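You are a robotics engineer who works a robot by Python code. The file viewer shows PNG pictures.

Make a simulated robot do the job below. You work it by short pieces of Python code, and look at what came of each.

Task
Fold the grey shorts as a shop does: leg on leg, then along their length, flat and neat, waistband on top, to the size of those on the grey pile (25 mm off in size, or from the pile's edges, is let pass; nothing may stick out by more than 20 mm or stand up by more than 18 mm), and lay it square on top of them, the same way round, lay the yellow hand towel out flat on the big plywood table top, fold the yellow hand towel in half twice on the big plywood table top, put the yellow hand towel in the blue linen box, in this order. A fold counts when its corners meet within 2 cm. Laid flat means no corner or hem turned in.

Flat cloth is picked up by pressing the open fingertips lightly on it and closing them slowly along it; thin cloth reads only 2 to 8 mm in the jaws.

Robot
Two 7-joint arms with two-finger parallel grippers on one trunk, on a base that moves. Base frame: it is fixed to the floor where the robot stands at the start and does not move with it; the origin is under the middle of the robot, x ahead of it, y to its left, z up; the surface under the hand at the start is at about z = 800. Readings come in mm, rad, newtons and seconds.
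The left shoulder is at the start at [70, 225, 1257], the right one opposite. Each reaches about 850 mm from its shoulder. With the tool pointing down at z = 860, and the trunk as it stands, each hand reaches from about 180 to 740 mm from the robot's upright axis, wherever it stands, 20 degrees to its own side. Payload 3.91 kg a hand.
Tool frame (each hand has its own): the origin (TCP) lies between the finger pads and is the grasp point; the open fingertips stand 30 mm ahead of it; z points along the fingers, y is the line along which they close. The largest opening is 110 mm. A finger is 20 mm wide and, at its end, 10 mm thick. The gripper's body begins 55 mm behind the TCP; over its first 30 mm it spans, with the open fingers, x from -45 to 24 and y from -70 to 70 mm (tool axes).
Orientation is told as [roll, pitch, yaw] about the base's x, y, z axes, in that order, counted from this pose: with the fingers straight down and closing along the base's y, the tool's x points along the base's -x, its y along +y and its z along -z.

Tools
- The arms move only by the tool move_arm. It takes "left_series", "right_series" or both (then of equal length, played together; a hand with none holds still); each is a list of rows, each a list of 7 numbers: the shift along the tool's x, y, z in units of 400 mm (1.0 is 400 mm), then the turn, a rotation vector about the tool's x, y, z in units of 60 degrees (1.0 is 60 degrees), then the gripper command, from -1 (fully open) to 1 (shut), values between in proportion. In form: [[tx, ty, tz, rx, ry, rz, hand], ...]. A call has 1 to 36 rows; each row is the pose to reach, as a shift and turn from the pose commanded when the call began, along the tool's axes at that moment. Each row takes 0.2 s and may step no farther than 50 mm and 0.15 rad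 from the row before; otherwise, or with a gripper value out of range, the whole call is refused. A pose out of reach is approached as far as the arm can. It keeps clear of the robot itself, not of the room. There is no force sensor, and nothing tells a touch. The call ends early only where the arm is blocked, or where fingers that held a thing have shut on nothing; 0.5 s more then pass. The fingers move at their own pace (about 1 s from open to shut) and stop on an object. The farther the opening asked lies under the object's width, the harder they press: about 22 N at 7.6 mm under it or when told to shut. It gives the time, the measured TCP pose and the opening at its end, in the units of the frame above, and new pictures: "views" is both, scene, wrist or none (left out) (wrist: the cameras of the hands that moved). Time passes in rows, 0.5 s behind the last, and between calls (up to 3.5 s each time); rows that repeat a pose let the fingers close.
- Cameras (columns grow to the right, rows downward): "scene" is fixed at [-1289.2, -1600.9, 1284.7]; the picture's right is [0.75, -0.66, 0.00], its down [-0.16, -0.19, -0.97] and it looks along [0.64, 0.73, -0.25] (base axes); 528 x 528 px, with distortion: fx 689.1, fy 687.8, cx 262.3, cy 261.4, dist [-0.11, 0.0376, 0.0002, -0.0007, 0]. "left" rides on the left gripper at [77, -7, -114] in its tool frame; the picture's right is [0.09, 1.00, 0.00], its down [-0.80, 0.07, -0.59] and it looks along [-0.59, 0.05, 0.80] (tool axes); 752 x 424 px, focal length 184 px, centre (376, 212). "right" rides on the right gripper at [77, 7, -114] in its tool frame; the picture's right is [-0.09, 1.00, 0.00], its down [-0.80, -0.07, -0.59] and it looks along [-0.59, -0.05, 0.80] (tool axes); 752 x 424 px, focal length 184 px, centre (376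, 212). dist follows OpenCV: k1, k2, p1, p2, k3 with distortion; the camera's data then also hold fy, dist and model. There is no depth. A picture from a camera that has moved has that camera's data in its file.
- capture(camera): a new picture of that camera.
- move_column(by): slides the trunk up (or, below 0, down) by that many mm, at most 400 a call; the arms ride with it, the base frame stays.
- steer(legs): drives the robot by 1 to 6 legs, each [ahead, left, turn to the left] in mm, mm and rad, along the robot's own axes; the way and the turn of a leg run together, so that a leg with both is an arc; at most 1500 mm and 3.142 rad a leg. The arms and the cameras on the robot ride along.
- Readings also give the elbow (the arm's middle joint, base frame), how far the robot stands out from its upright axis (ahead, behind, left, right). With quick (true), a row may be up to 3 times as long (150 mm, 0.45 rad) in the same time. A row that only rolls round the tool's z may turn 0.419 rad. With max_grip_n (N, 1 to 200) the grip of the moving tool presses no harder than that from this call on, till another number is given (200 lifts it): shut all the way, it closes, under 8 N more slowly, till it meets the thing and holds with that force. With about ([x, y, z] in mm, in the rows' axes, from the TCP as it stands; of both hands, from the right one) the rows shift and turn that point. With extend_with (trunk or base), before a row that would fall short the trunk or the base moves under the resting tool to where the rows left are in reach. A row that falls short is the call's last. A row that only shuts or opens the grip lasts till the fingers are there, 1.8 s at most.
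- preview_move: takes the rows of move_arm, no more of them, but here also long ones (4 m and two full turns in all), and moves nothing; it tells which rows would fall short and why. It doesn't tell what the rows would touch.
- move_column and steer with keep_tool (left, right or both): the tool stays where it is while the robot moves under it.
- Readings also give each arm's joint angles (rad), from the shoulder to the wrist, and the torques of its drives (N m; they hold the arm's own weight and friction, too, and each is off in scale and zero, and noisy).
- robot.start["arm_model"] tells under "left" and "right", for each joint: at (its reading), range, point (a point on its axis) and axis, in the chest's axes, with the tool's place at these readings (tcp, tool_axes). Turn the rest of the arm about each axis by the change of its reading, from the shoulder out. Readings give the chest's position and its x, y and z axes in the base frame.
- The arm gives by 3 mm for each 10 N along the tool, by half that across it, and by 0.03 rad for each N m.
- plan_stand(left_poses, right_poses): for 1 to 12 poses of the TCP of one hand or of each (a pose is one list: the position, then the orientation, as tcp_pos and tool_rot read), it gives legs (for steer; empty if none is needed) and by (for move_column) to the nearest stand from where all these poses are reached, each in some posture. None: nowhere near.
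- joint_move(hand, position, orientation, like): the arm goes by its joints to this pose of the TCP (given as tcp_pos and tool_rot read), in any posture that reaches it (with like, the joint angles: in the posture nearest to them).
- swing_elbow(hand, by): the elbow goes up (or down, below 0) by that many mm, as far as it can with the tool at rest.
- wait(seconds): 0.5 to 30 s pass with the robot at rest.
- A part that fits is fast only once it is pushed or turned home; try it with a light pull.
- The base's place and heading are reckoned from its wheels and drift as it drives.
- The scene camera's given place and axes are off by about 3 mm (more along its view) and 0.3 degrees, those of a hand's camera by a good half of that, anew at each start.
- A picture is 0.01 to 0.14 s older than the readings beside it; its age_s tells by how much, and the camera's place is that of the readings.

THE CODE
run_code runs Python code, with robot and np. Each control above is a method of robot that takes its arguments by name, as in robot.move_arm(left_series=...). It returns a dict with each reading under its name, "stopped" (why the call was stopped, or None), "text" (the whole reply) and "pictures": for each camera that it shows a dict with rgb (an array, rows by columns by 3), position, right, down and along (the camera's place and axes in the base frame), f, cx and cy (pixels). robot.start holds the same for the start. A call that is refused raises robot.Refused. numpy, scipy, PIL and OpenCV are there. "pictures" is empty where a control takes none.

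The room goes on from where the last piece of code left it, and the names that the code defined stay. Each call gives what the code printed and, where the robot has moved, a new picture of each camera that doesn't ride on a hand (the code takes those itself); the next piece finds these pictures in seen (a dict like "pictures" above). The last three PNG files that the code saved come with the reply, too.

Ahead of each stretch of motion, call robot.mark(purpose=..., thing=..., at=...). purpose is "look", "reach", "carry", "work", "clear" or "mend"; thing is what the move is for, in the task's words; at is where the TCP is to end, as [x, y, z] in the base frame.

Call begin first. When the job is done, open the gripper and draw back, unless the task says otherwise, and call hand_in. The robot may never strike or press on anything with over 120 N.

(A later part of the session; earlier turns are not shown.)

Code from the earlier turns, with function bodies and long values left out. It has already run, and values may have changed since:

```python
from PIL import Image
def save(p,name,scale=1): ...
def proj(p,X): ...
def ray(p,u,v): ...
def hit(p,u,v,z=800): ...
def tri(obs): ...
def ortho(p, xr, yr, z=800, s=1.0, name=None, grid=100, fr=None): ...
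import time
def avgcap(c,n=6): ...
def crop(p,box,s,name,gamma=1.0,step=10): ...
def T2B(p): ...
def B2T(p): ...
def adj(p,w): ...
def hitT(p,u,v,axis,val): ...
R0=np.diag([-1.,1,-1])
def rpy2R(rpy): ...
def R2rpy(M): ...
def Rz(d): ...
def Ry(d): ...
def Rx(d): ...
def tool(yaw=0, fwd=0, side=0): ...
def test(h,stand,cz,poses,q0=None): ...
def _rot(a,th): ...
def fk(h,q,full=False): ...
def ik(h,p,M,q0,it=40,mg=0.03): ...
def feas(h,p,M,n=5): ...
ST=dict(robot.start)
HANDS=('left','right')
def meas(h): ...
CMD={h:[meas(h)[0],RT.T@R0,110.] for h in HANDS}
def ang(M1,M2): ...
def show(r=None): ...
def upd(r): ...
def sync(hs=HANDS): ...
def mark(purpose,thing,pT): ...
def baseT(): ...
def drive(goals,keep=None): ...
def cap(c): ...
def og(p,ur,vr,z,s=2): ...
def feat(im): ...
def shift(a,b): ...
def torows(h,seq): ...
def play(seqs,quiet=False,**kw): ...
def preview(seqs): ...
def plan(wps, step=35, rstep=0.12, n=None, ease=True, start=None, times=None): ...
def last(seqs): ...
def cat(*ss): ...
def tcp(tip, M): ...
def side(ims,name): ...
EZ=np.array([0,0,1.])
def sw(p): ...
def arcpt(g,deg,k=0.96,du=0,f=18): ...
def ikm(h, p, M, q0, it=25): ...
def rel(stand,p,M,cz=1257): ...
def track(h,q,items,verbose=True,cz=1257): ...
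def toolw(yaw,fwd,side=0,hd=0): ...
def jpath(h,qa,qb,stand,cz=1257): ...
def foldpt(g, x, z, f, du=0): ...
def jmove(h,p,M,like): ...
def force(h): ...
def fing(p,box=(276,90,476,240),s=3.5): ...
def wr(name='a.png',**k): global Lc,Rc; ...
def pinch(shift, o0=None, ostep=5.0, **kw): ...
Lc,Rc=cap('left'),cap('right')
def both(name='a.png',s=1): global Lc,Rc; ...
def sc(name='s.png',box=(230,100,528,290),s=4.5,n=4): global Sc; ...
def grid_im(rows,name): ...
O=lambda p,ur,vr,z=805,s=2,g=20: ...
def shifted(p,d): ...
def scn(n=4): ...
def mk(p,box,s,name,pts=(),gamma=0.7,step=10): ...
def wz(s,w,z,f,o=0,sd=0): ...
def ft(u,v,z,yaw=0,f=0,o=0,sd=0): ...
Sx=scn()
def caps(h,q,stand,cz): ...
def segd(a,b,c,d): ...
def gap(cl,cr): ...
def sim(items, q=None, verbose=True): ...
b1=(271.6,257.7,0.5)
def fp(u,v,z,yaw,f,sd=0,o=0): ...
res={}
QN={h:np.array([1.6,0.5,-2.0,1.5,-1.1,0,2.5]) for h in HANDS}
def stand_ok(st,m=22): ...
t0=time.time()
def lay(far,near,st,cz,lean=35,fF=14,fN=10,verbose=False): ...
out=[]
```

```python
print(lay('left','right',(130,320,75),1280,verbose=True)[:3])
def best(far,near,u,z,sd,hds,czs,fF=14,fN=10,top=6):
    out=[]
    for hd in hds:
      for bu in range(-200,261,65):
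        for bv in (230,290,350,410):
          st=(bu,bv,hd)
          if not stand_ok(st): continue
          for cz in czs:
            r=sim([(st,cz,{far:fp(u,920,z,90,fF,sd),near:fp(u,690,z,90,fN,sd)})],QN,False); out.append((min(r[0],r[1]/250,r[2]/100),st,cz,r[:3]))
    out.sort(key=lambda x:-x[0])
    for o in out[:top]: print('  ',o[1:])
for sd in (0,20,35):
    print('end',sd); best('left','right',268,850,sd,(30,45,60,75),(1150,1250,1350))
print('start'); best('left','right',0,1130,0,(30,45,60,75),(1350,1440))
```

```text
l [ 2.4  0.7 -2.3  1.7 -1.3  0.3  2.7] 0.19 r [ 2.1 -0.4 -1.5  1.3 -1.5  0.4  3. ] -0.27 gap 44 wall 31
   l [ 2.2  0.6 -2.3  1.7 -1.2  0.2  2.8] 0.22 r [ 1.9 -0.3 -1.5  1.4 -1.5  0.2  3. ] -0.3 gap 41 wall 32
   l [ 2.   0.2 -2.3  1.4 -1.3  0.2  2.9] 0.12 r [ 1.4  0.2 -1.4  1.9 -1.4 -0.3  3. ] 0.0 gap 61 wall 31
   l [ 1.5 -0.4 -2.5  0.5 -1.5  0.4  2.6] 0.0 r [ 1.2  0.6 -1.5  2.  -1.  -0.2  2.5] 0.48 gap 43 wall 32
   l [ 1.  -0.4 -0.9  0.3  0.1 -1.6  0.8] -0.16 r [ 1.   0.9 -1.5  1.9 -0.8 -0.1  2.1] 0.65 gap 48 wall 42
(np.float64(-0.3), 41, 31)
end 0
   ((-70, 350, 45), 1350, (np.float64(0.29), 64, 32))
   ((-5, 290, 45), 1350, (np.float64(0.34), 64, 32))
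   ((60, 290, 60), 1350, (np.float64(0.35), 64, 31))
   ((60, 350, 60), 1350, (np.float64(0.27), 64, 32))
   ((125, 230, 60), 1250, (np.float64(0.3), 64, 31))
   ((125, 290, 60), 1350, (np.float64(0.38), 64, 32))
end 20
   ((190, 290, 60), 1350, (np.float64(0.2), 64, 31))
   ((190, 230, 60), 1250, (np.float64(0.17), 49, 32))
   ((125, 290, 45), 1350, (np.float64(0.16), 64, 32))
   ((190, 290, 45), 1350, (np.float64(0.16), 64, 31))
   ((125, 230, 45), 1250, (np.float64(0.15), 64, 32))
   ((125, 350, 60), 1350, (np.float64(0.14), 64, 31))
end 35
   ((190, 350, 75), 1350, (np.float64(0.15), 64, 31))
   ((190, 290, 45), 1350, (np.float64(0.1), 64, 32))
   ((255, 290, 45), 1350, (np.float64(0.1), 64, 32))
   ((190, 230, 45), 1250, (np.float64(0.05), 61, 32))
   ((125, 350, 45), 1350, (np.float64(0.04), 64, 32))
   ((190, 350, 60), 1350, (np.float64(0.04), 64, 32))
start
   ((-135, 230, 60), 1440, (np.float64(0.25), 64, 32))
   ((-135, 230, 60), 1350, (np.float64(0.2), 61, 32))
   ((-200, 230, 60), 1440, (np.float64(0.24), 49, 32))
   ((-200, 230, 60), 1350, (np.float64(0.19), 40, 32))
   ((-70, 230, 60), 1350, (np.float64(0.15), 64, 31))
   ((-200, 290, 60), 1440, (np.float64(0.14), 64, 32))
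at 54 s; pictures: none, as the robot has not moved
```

```python
bp=(280,360,-32)
def pr(u,z,fF=14,fN=12): return {'left':fp(958+u,218,z,-3,fF),'right':fp(722+u,229,z,-3,fN)}
r=sim([(bp,1257,pr(-20,900)),(bp,1257,pr(0,808)),(bp,1257,pr(0,900)),(bp,1257,pr(0,990)),(bp,1420,pr(0,1153))],QN); print(r[:3])
def ly(u,z,sd,fF=14,fN=12): return {'left':fp(u,920,z,90,fF,sd),'right':fp(u,687,z,90,fN,sd)}
for S1,S2_,c1,c2 in (((-110,250,58),(140,290,58),1420,1420),((-70,250,60),(160,300,60),1420,1330)):
    r2=sim([(S1,c1,ly(0,1130,0)),(S1,c1,ly(20,1080,0)),(S1,c1,ly(100,1005,0)),(S1,c1,ly(150,955,0)),(S2_,c2,ly(150,955,0)),(S2_,c2,ly(210,900,12)),(S2_,c2,ly(268,850,25))],r[3]); print(r2[:3],stand_ok(S1),stand_ok(S2_))
```

```text
l [ 1.6  0.5 -1.9  1.1 -1.2 -0.1  2.7] 0.25 r [ 1.7 -0.1 -1.9  1.5 -1.2 -0.1  2.7] 0.31 gap 74 wall 406
   l [ 1.3  0.4 -1.6  0.8 -1.1 -0.2  2.5] 0.34 r [ 1.3 -0.1 -1.8  1.2 -1.1 -0.3  2.4] 0.29 gap 74 wall 406
   l [ 1.6  0.4 -1.9  1.  -1.2 -0.   2.7] 0.27 r [ 1.7 -0.1 -1.9  1.4 -1.1 -0.   2.6] 0.29 gap 74 wall 406
   l [ 1.9  0.4 -2.1  1.1 -1.2  0.2  2.8] 0.23 r [ 1.9 -0.1 -1.9  1.5 -1.2  0.2  2.7] 0.29 gap 74 wall 406
   l [ 1.9  0.4 -2.1  1.1 -1.2  0.2  2.8] 0.23 r [ 1.9 -0.1 -1.9  1.5 -1.2  0.2  2.7] 0.29 gap 74 wall 406
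(np.float64(0.23), 74, 406)
   l [ 1.8  0.6 -2.   1.2 -1.3  0.1  2.8] 0.19 r [ 1.8 -0.1 -1.9  1.5 -1.2  0.1  2.7] 0.27 gap 71 wall 32
   l [ 1.6  0.5 -1.9  1.1 -1.2 -0.   2.8] 0.23 r [ 1.7 -0.1 -1.9  1.5 -1.1 -0.   2.6] 0.31 gap 71 wall 32
   l [ 1.4  0.1 -1.8  0.5 -1.2 -0.1  2.6] 0.29 r [ 1.5  0.1 -1.9  1.4 -1.1 -0.1  2.4] 0.41 gap 71 wall 32
   l [ 1.3 -0.2 -2.6  0.2 -0.8  0.5  3. ] -0.19 r [ 1.3  0.2 -1.9  1.3 -1.  -0.2  2.1] 0.45 gap 43 wall 43
   l [ 1.3  0.9 -1.7  1.4 -1.1 -0.3  2.6] 0.37 r [ 1.  -0.3 -1.6  1.2 -1.3 -0.7  2.3] 0.1 gap 71 wall 32
   l [ 1.1  0.4 -1.6  0.9 -1.2 -0.5  2.5] 0.27 r [ 0.9  0.  -1.6  1.3 -1.  -0.6  2. ] 0.42 gap 71 wall 31
   l [ 0.9 -0.1 -0.7  0.2  0.  -1.2  1. ] -0.06 r [ 0.9  0.2 -1.6  1.1 -0.8 -0.2  1.8] 0.58 gap 67 wall 35
(np.float64(-0.19), 43, 31) True True
   l [ 1.8  0.6 -2.   1.3 -1.2  0.1  2.8] 0.21 r [ 1.8 -0.2 -1.8  1.5 -1.2  0.1  2.8] 0.2 gap 71 wall 32
   l [ 1.6  0.6 -1.9  1.2 -1.2 -0.   2.7] 0.24 r [ 1.7 -0.2 -1.9  1.5 -1.2 -0.   2.7] 0.25 gap 71 wall 31
   l [ 1.4  0.2 -1.7  0.7 -1.2 -0.1  2.6] 0.29 r [ 1.5  0.  -1.9  1.4 -1.1 -0.2  2.4] 0.39 gap 71 wall 32
   l [ 1.3 -0.2 -2.6  0.2 -0.9  0.5  3. ] -0.04 r [ 1.3  0.2 -1.9  1.4 -1.  -0.3  2.2] 0.43 gap 35 wall 34
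   l [ 1.6  0.9 -1.9  1.6 -1.2 -0.2  2.8] 0.25 r [ 1.4 -0.4 -1.7  1.4 -1.3 -0.3  2.8] 0.04 gap 71 wall 32
   l [ 1.5  0.5 -1.9  1.2 -1.3 -0.2  2.8] 0.18 r [ 1.3  0.  -1.8  1.6 -1.1 -0.3  2.5] 0.4 gap 71 wall 32
   l [ 1.2 -0.2 -2.5  0.2 -1.3  0.3  2.7] 0.11 r [ 1.1  0.3 -1.6  1.5 -0.9 -0.2  2.1] 0.61 gap 62 wall 32
(np.float64(-0.04), 35, 31) True True
at 54 s; pictures: none, as the robot has not moved
```

```python
def xfer(pose,frm,to):
    D=Rz(to[2]-frm[2]); p,M,o=pose; return (D@(p-[frm[0],frm[1],0])+[to[0],to[1],0],D@M,o)
def stand():
    p,a=baseT(); return (p[0],p[1],np.degrees(a))
tg={'left':fp(925,218,905,-3,14,0,50),'right':fp(715,229,905,-3,12,0,50)}
tg['right']=fp(689,229,905,-3,12,0,50)
w={h:[(CMD[h][0]+30*EZ,CMD[h][1],0),xfer(tg[h],bp,stand())] for h in HANDS}
sq=plan(w,step=42); preview(sq)
mark('reach','grey shorts',tg['right'][0])
play(sq,quiet=True)
drive([bp])
both(); sc()
grid_im([[O(Rc,(640,1060),(-40,560),808,1.4,20)],[O(Lc,(640,1060),(-40,560),808,1.4,20)]],'b.png')
```

```text
preview: every row is in reach
[[-19.909297657782652, 102.10659560706053, -0.5679310885968812]]
t 60.8 stopped: None | base T [281.1 356.6] -30.8 chest z 1257.1
  left [919.1 234.5 935.2] err [-1.1  1.2  0.9] [-0.2 -0.1  0.1] open 51.0 q [ 1.65  0.54 -1.92  1.32 -1.22 -0.1   2.87] elb [ 758.  498. 1272.]
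  right [684.1 239.8 936.2] err [-1.4  1.   1.5] [-0.  -0.2 -0. ] open 51.0 q [ 1.72 -0.04 -1.9   1.68 -1.14 -0.1   2.78] elb [ 500.    5. 1294.]
at 61 s; pictures: scene, a.png, s.png, b.png
```

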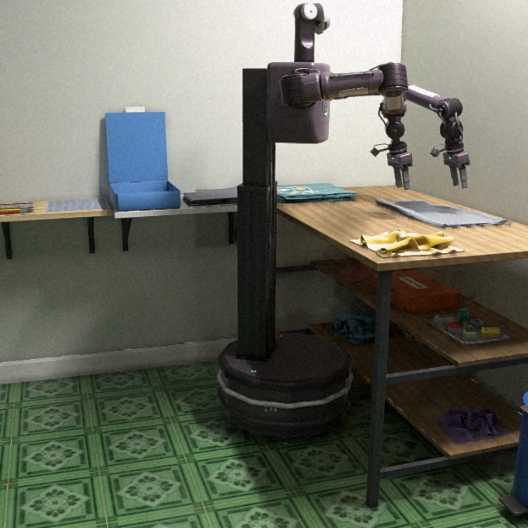

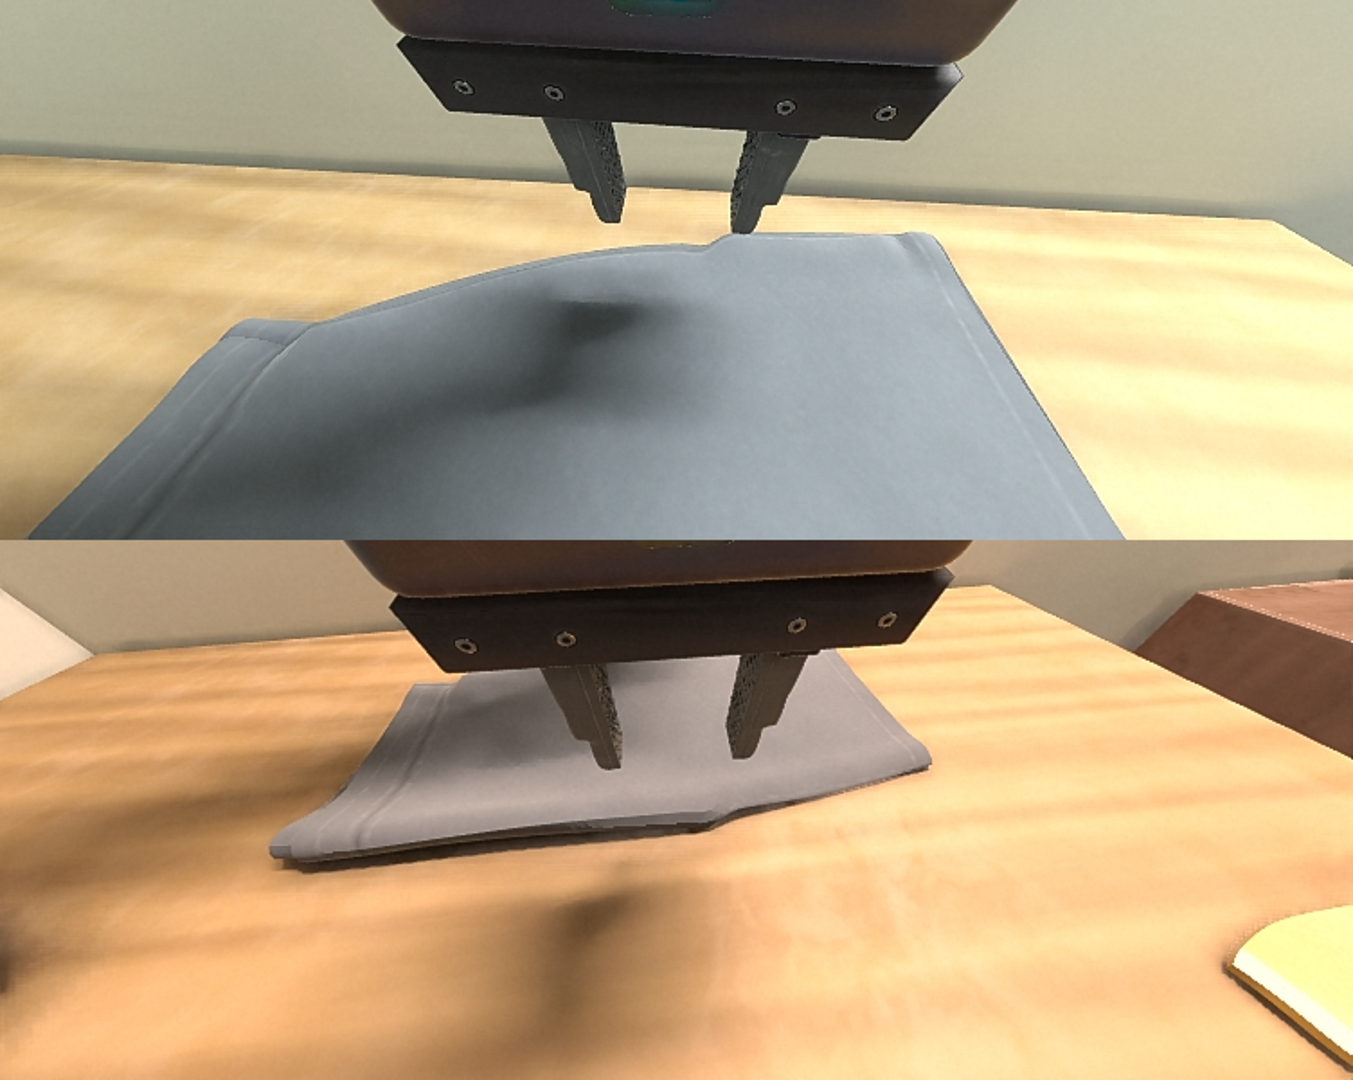

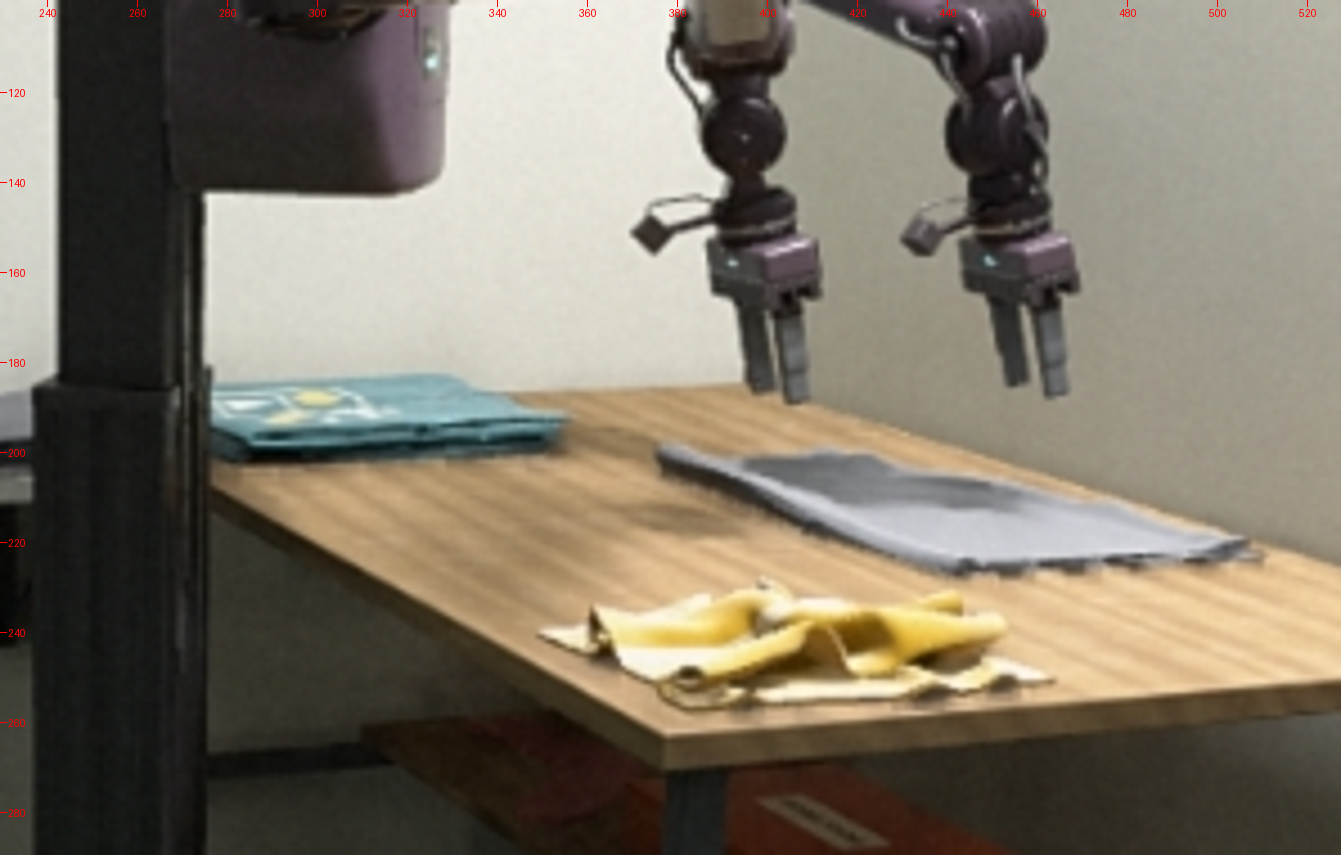

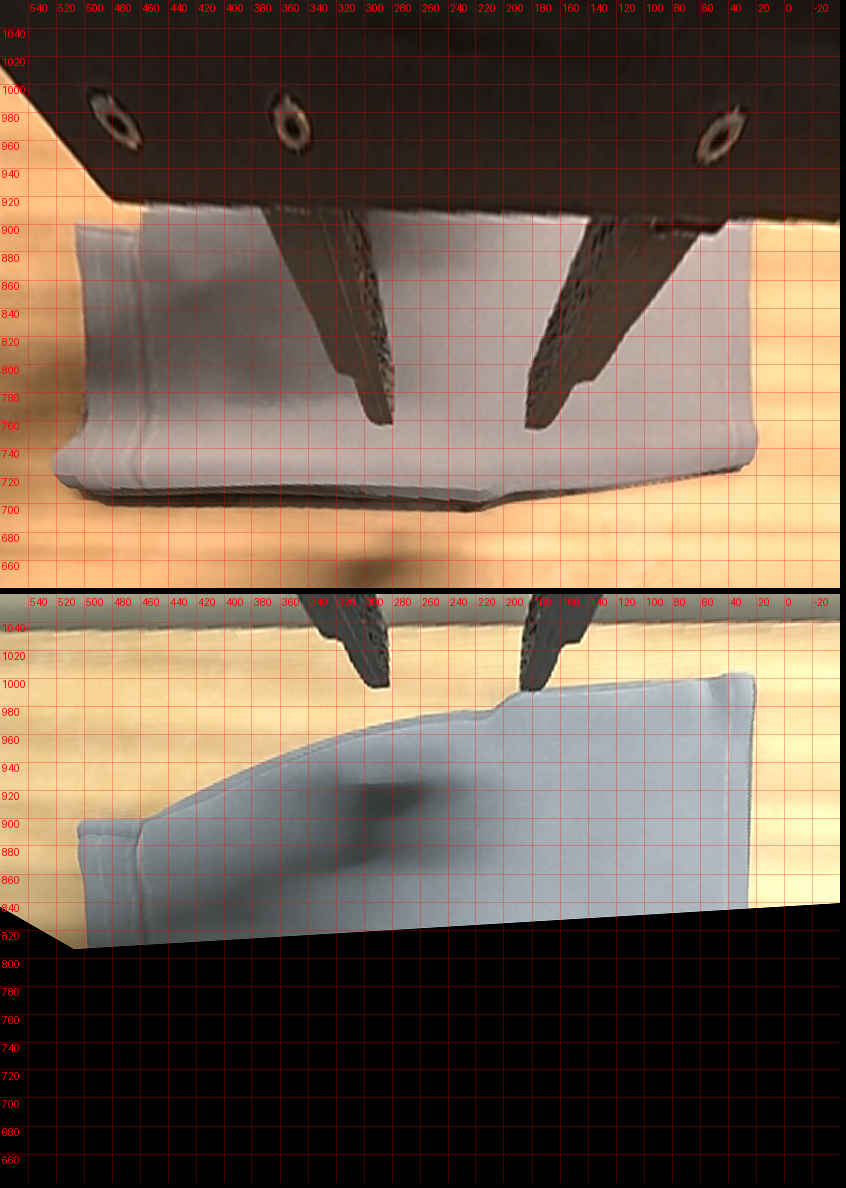

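```python
YW=-2.2
gl=(957,229); gr=(726,238)
mark('reach','grey shorts',ft(*gr,802,YW,12,50)[0])
sq=plan({'left':[ft(*gl,830,YW,14,50),ft(*gl,801.7,YW,14,50)],'right':[ft(*gr,830,YW,12,50),ft(*gr,801.3,YW,12,50)]},times=[3,3],n=8)
preview(sq); play(sq); wr()
```

```text
preview: every row is in reach
t 63.6 stopped: None | base T [281.1 356.6] -30.8 chest z 1256.0
  left [949.3 230.1 836. ] err [-0.5  0.8  2.8] [-0.3  0.   0.2] open 50.0 q [ 1.44  0.41 -1.94  0.98 -1.03 -0.1   2.69] elb [ 750.  461. 1211.]
  right [719.2 239.5 836.2] err [-0.6  1.2  3.5] [-0.  -0.3 -0. ] open 49.3 q [ 1.44 -0.13 -1.97  1.35 -1.04 -0.22  2.55] elb [ 508.   28. 1211.]
at 64 s; pictures: scene, a.png
```

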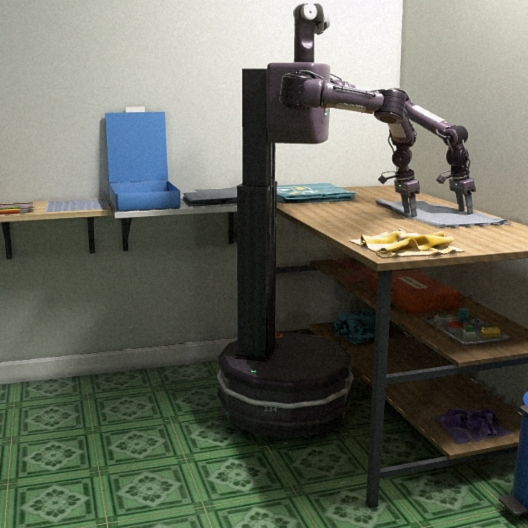

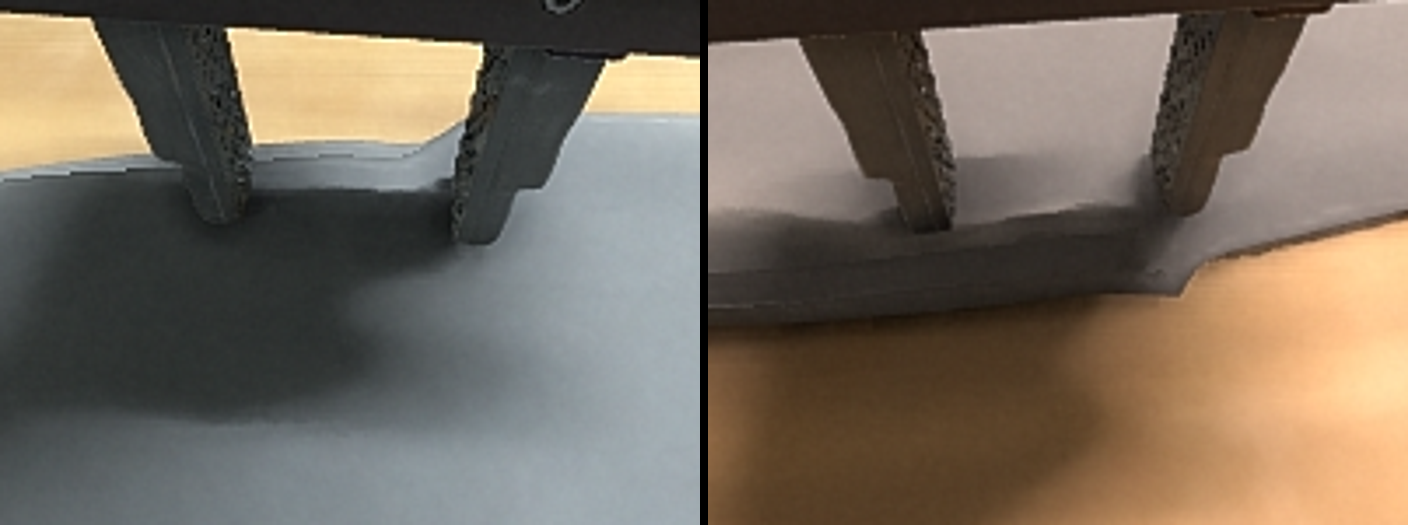

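```python
mark('work','grey shorts',CMD['right'][0])
pinch({'left':np.zeros(3),'right':np.zeros(3)},ostep=4.3)
wr(); both('b.png'); Sx=scn(); mk(Sx,(360,150,520,235),9,'s.png',[],0.6)
```

```text
t 68.1 stopped: None | base T [281.1 356.6] -30.8 chest z 1256.0
  left [948.2 229.6 837.1] err [-1.6  0.3  3.9] [-0.2  0.3  0.2] open 8.2 q [ 1.44  0.41 -1.93  0.97 -1.04 -0.09  2.69] elb [ 750.  461. 1211.]
  right [719.3 239.  835.8] err [-0.5  0.7  3.1] [-0.  -0.2  0.1] open 10.6 q [ 1.44 -0.13 -1.97  1.34 -1.05 -0.22  2.54] elb [ 508.   28. 1210.]
at 68 s; pictures: scene, a.png, b.png, s.png
```

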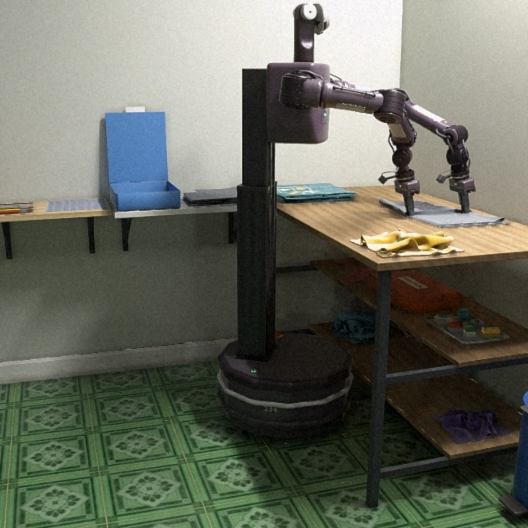

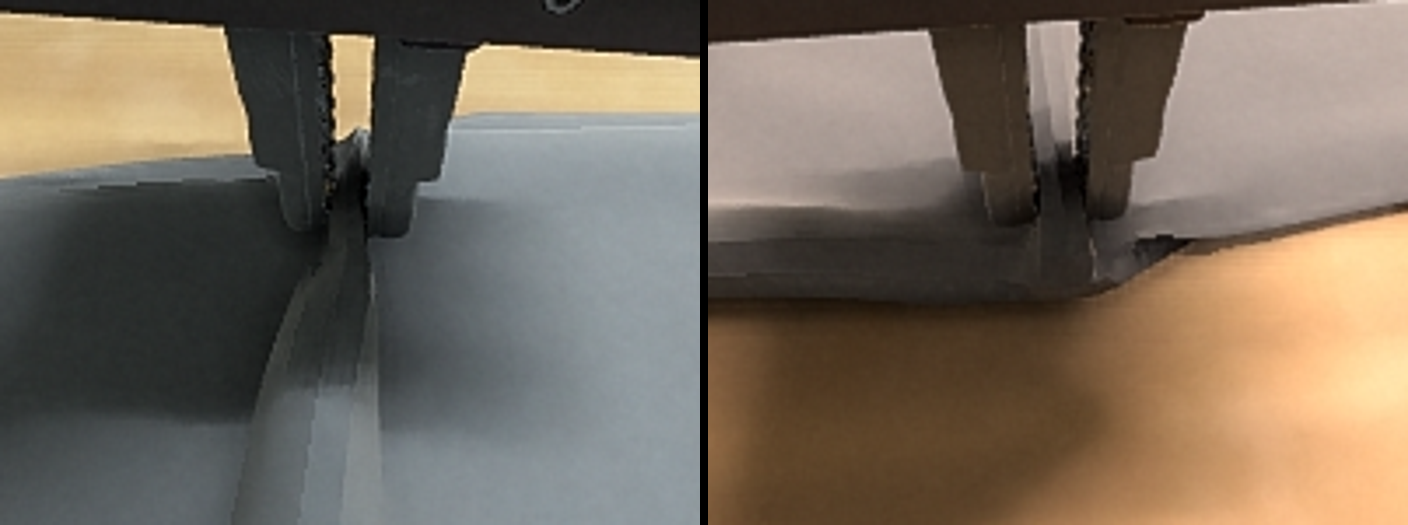

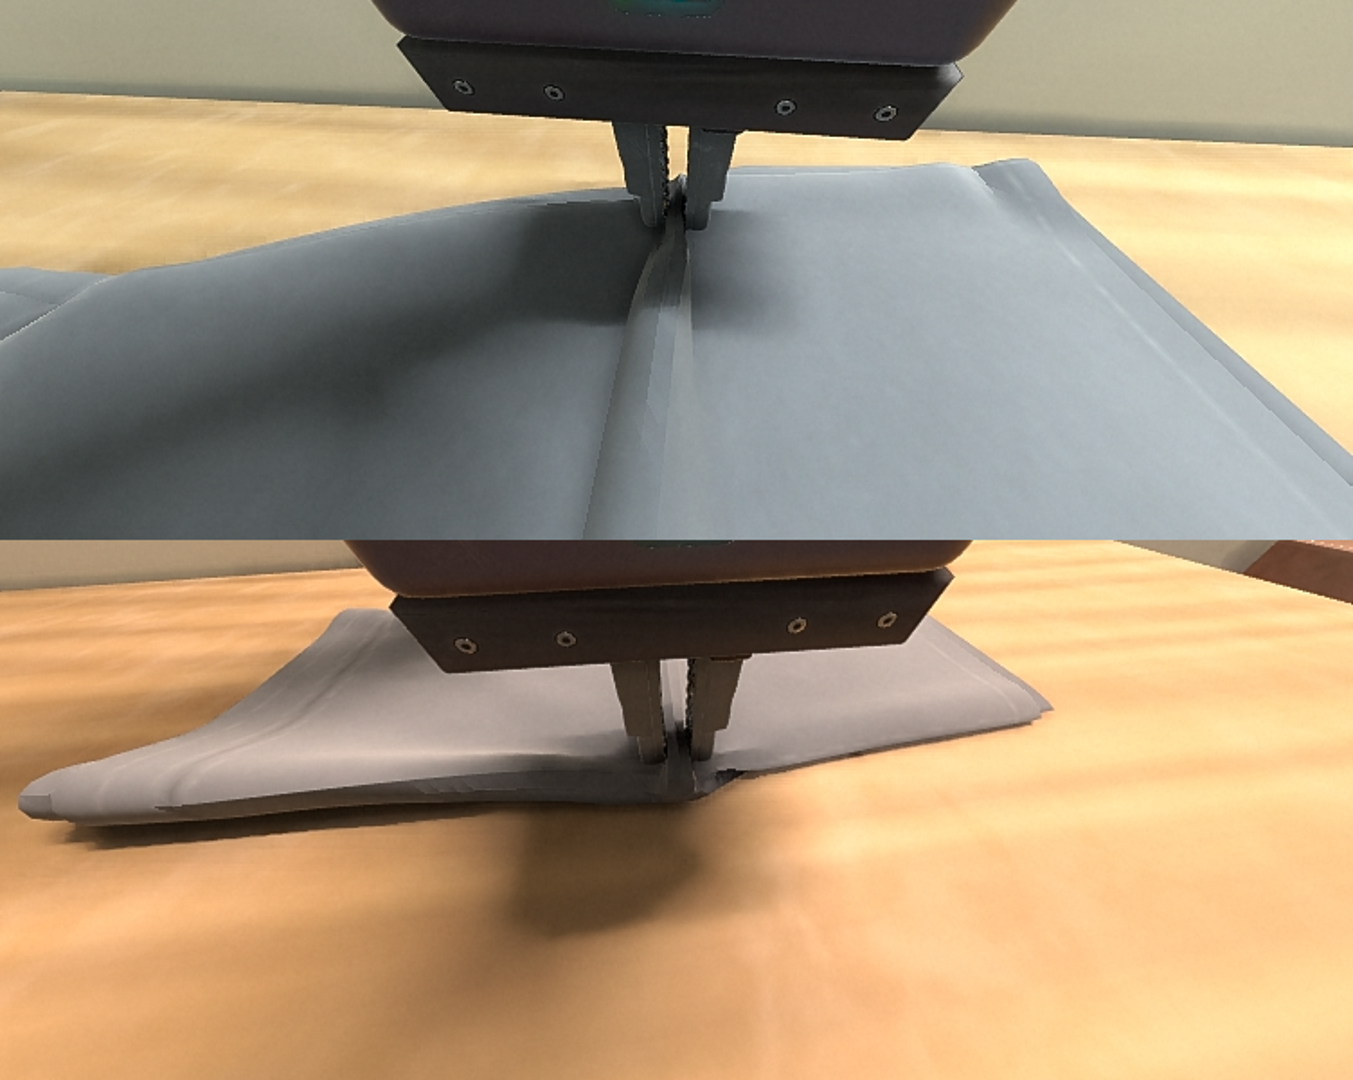

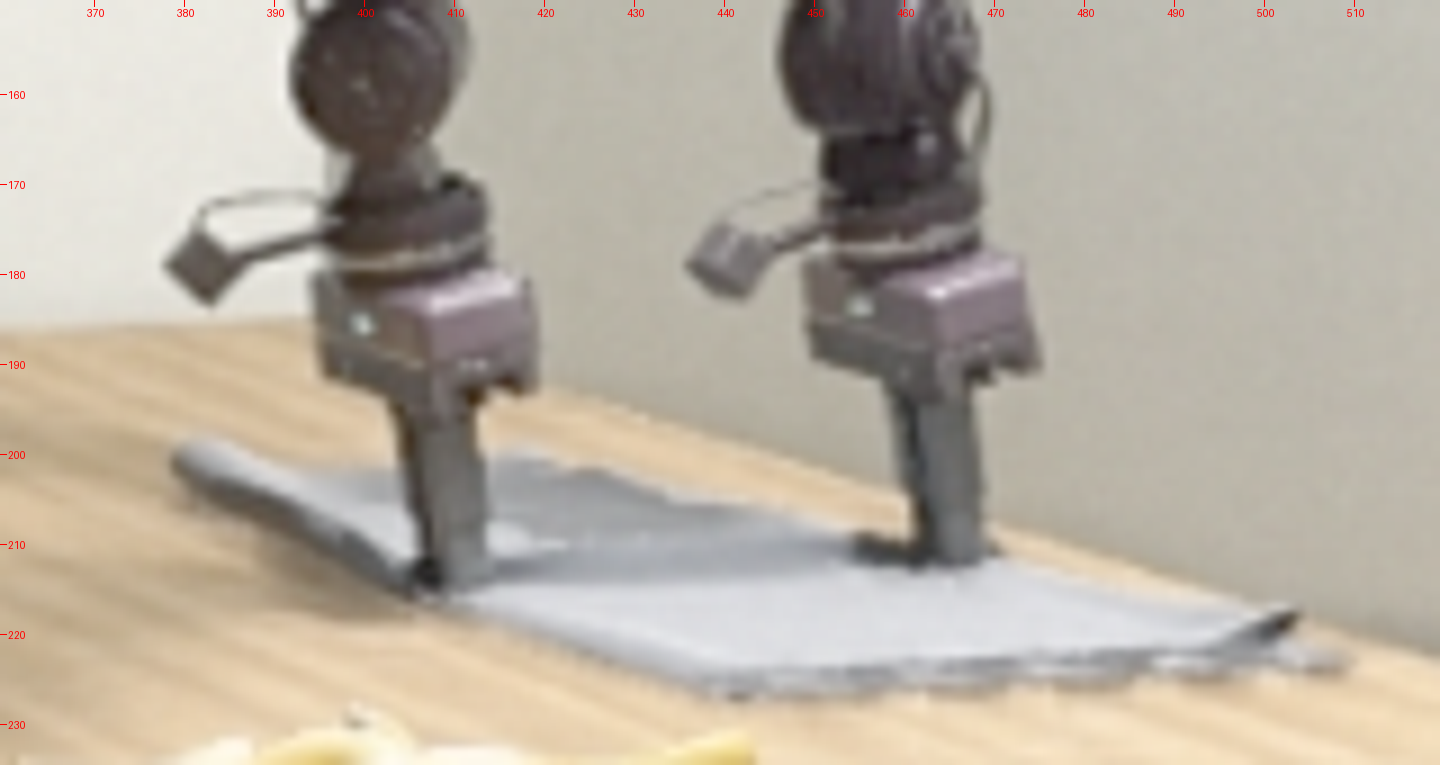

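```python
H0={h:CMD[h][0].copy() for h in HANDS}
sq=plan({h:[(H0[h]+110*EZ,CMD[h][1],0)] for h in HANDS},step=20)
mark('work','grey shorts',sq['right'][-1][0])
play(sq)
both('b.png'); Sx=scn(); mk(Sx,(360,130,520,235),9,'s.png',[],0.6)
```

```text
t 70.0 stopped: None | base T [281.1 356.7] -30.8 chest z 1257.2
  left [949.2 231.4 944. ] err [-0.6  2.1  0.8] [-0.4  0.   0.1] open 7.7 q [ 1.62  0.51 -1.86  1.16 -1.24 -0.08  2.74] elb [ 757.  487. 1266.]
  right [718.8 239.4 944.2] err [-1.   1.2  1.5] [-0.  -0.2  0.1] open 10.4 q [ 1.63 -0.07 -1.8   1.51 -1.24 -0.12  2.65] elb [ 504.   10. 1270.]
at 70 s; pictures: scene, b.png, s.png
```

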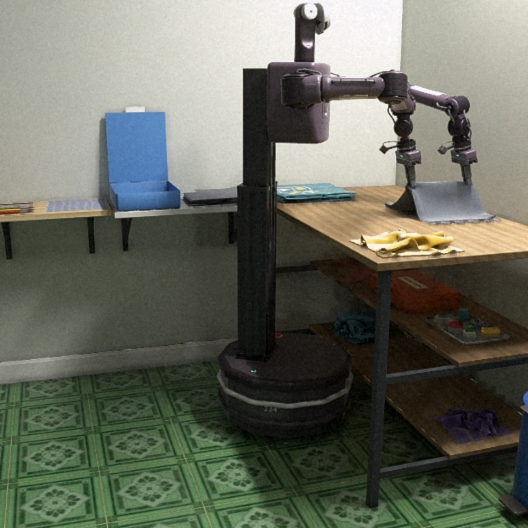

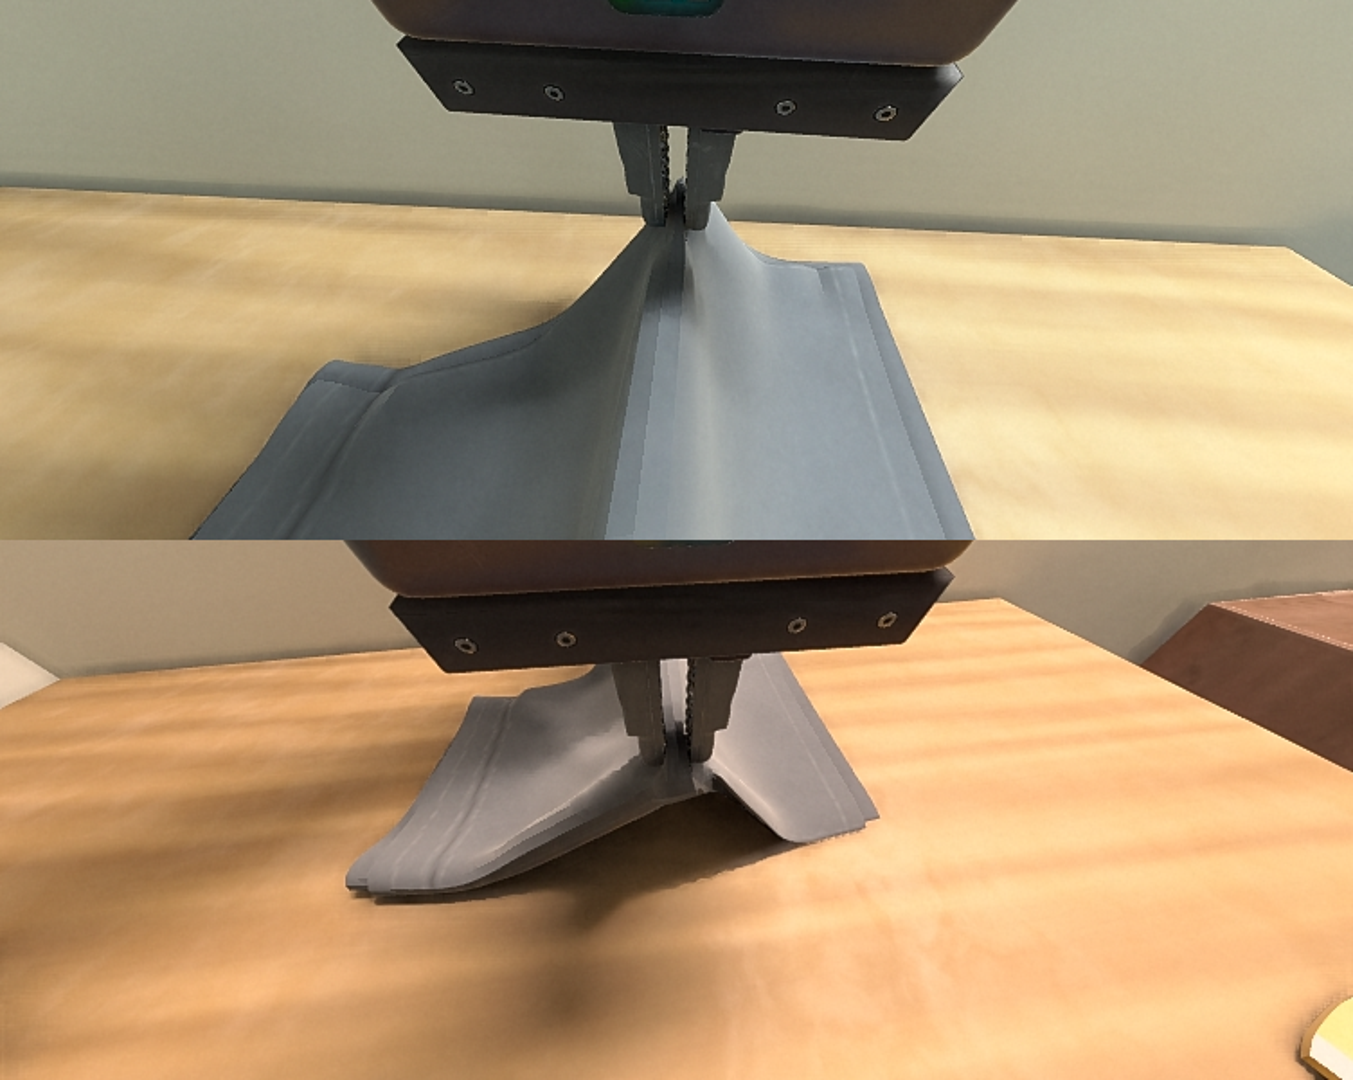

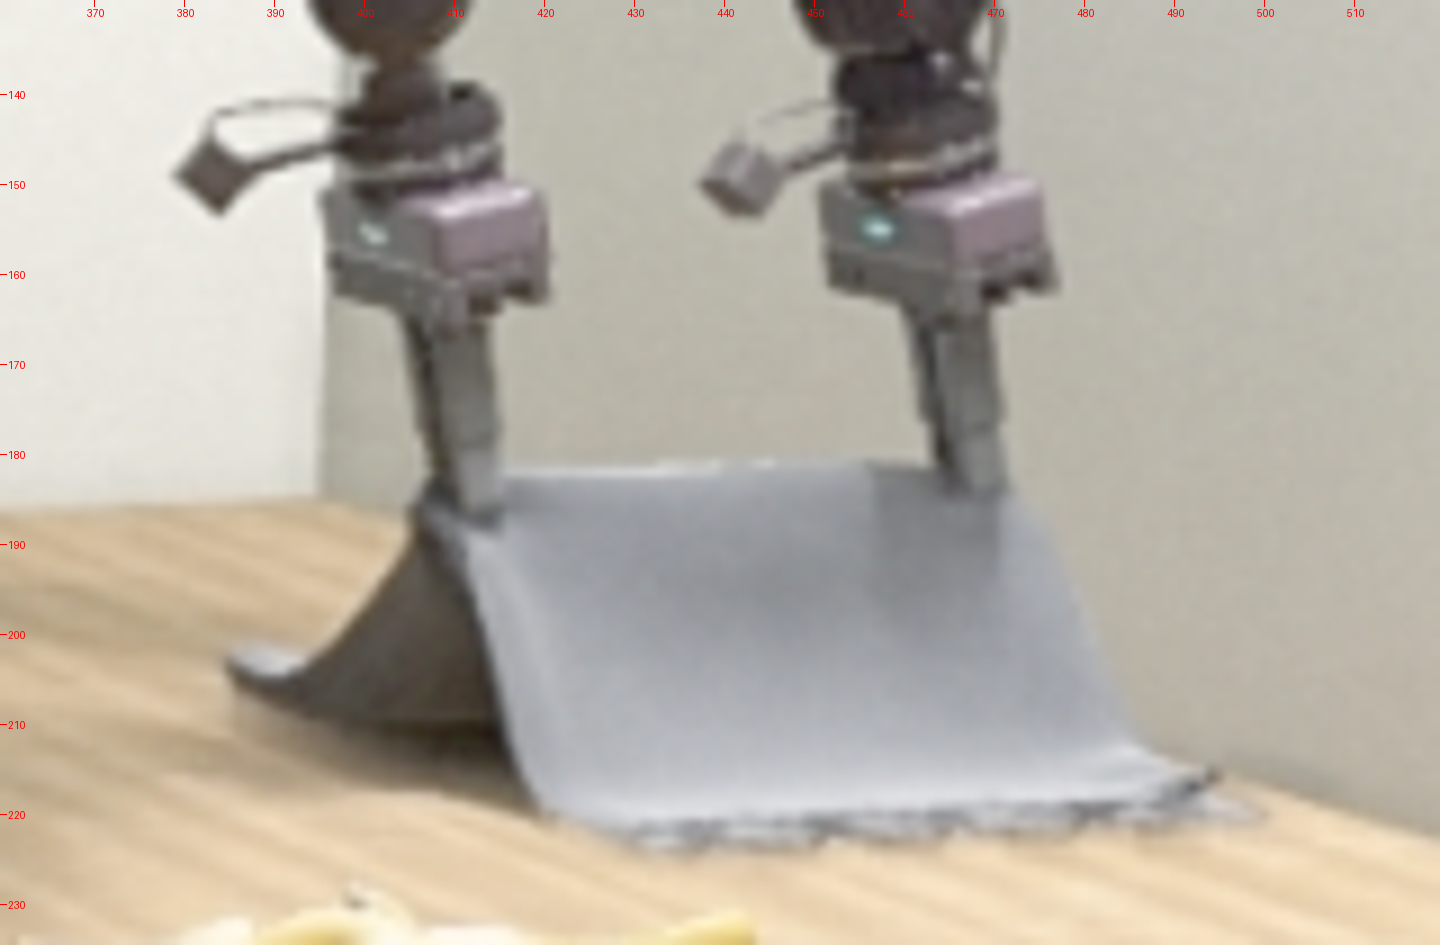

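```python
def column(by,keep=None):
    old={h:meas(h) for h in HANDS}
    r=robot.move_column(by=by,**({'keep_tool':keep} if keep else {})); upd(r)
    for h in HANDS:
        if keep in (h,'both'): continue
        CMD[h][0]=CMD[h][0]+(meas(h)[0]-old[h][0])
    show(); return r
mark('work','grey shorts',H0['right']+350*EZ)
sq=plan({h:[(H0[h]+200*EZ,CMD[h][1],0)] for h in HANDS},step=25); preview(sq); play(sq,quiet=True)
column(150)
both('b.png'); Sx=scn(); mk(Sx,(340,90,520,235),8,'s.png',[],0.6)
```

```text
preview: every row is in reach
t 74.1 stopped: None | base T [281.1 356.7] -30.8 chest z 1405.7
  left [ 949.3  231.2 1183. ] err [-0.7  2.1  1.6] [-0.3  0.1  0. ] open 7.7 q [ 1.84  0.51 -1.92  1.22 -1.35  0.06  2.78] elb [ 751.  491. 1471.]
  right [ 719.3  239.3 1182.6] err [-0.8  1.1  1.8] [-0.1 -0.2  0.1] open 10.4 q [ 1.87 -0.06 -1.75  1.58 -1.28  0.1   2.73] elb [ 492.   13. 1491.]
at 75 s; pictures: scene, b.png, s.png
```

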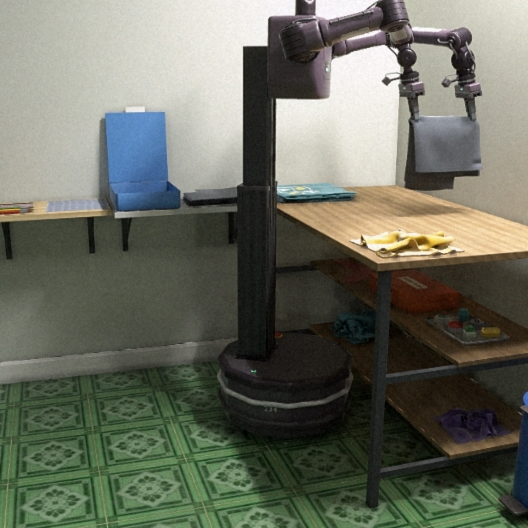

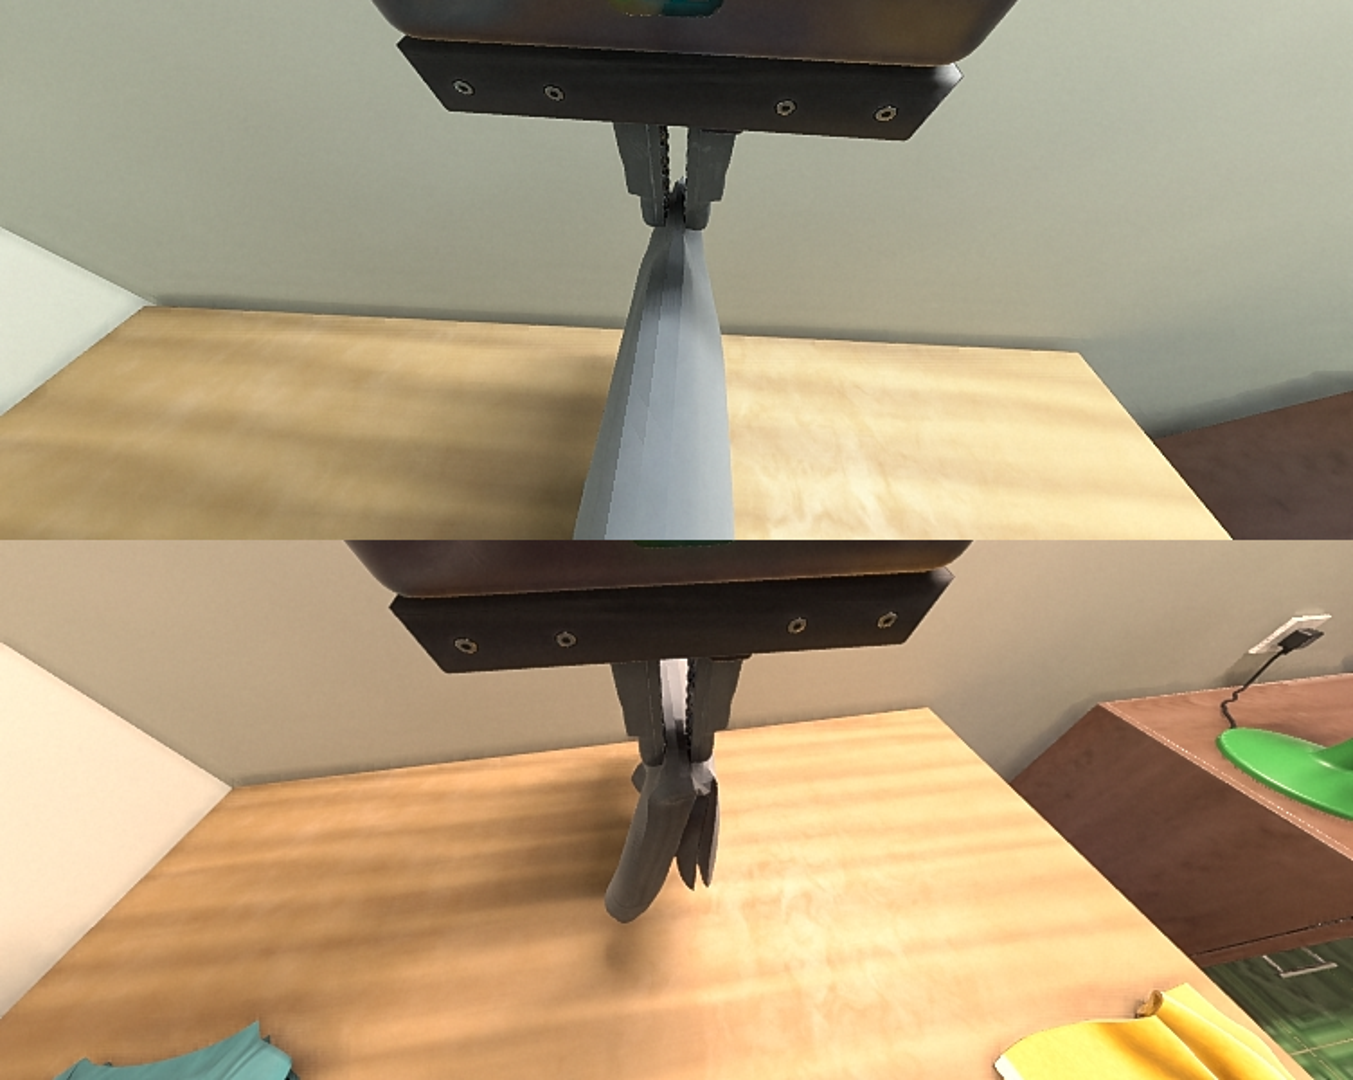

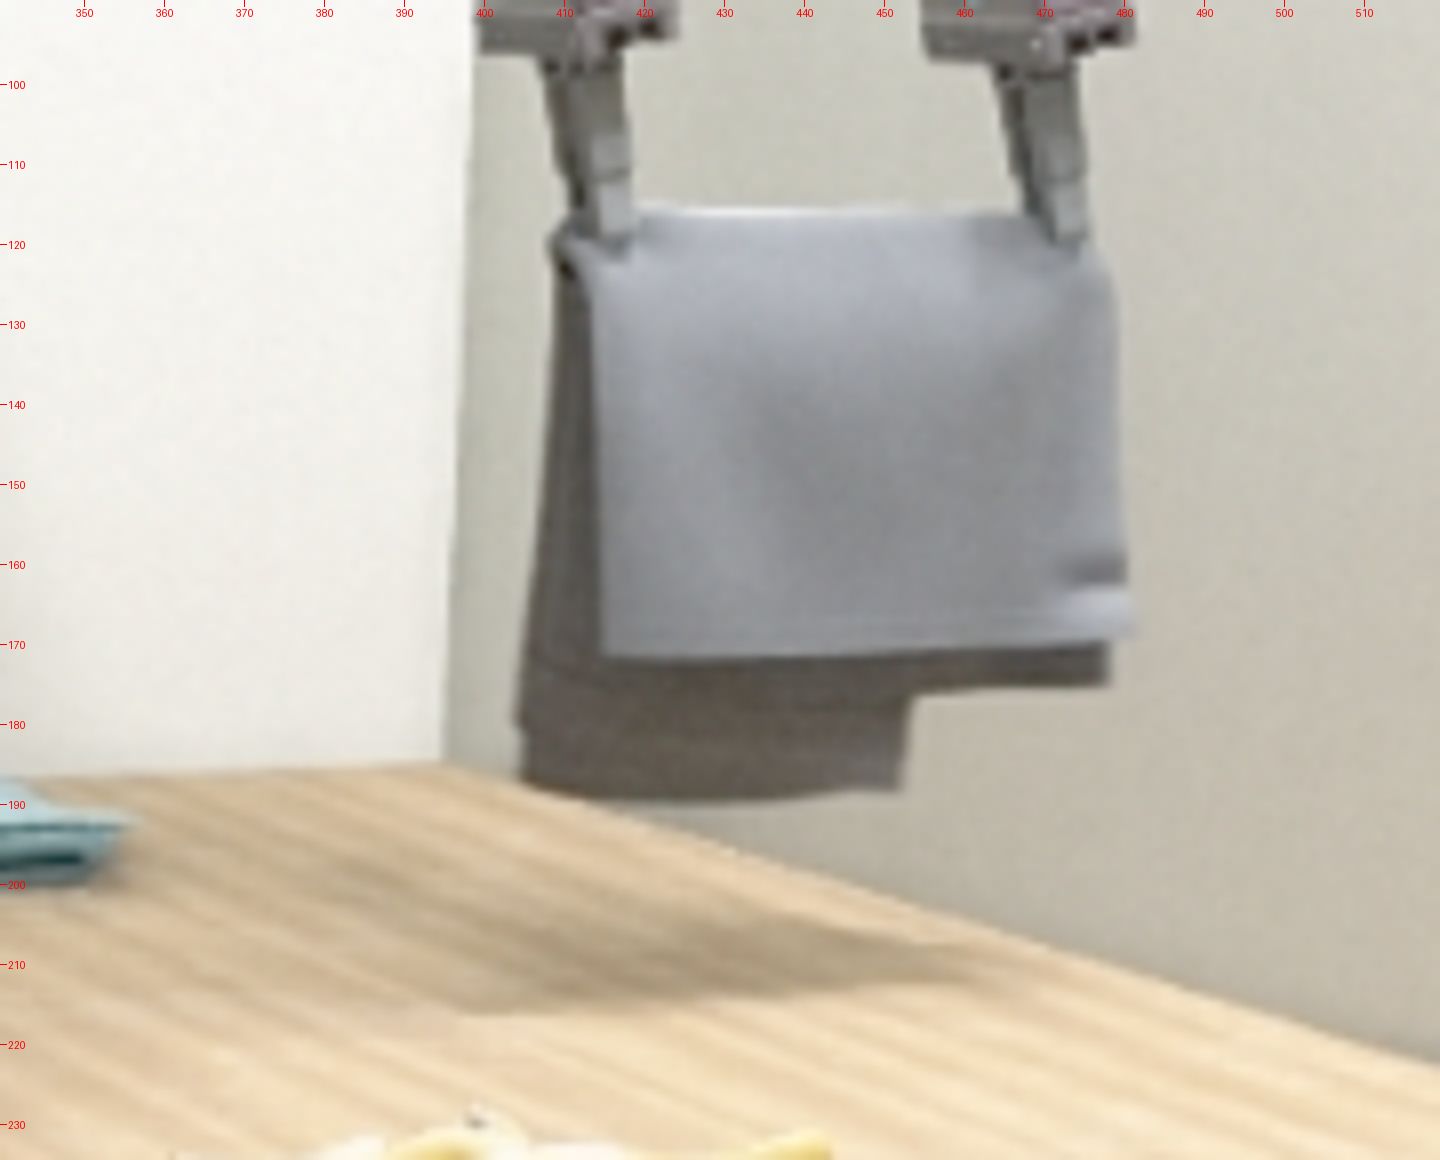

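```python
DS=np.array([10,23,0.]); Sx=scn(10)
tips=[meas(h)[0]+30*meas(h)[1][:,2] for h in HANDS]
mk(Sx,(395,105,495,200),13,'a.png',tips,0.45,5)
im=Image.fromarray((255*(Rc['rgb']/255.)**0.6).astype(np.uint8)).crop((320,70,440,200)).resize((960,1040),Image.BICUBIC).rotate(180); im.save('b.png')
print(tips)
for n,uv,v in [('outer hem, far corner',(481,168.8),212),('inner hem far',(478,175.3),226),('outer mid',(453,171),218),('inner mid',(453,176.5),230),('outer near',(414.5,171.5),220),('waist near',(405,188),262),('waist step',(404,180.5),262),('waist far',(452,188.3),250),('waist mid',(428,189.7),245),('top',(440,115.3),235)]:
    print(n,hitT(Sx,*uv,1,v).round(0))
```

```text
[array([ 956.53343559,  230.79728968, 1153.88174907]), array([ 725.62526358,  238.97789153, 1153.2780246 ])]
outer hem, far corner [996. 212. 970.]
inner hem far [995. 226. 944.]
outer mid [878. 218. 965.]
inner mid [888. 230. 942.]
outer near [718. 220. 968.]
waist near [706. 262. 903.]
waist step [700. 262. 931.]
waist far [900. 250. 895.]
waist mid [793. 245. 895.]
top [ 821.  235. 1166.]
at 76 s; pictures: a.png, b.png
```

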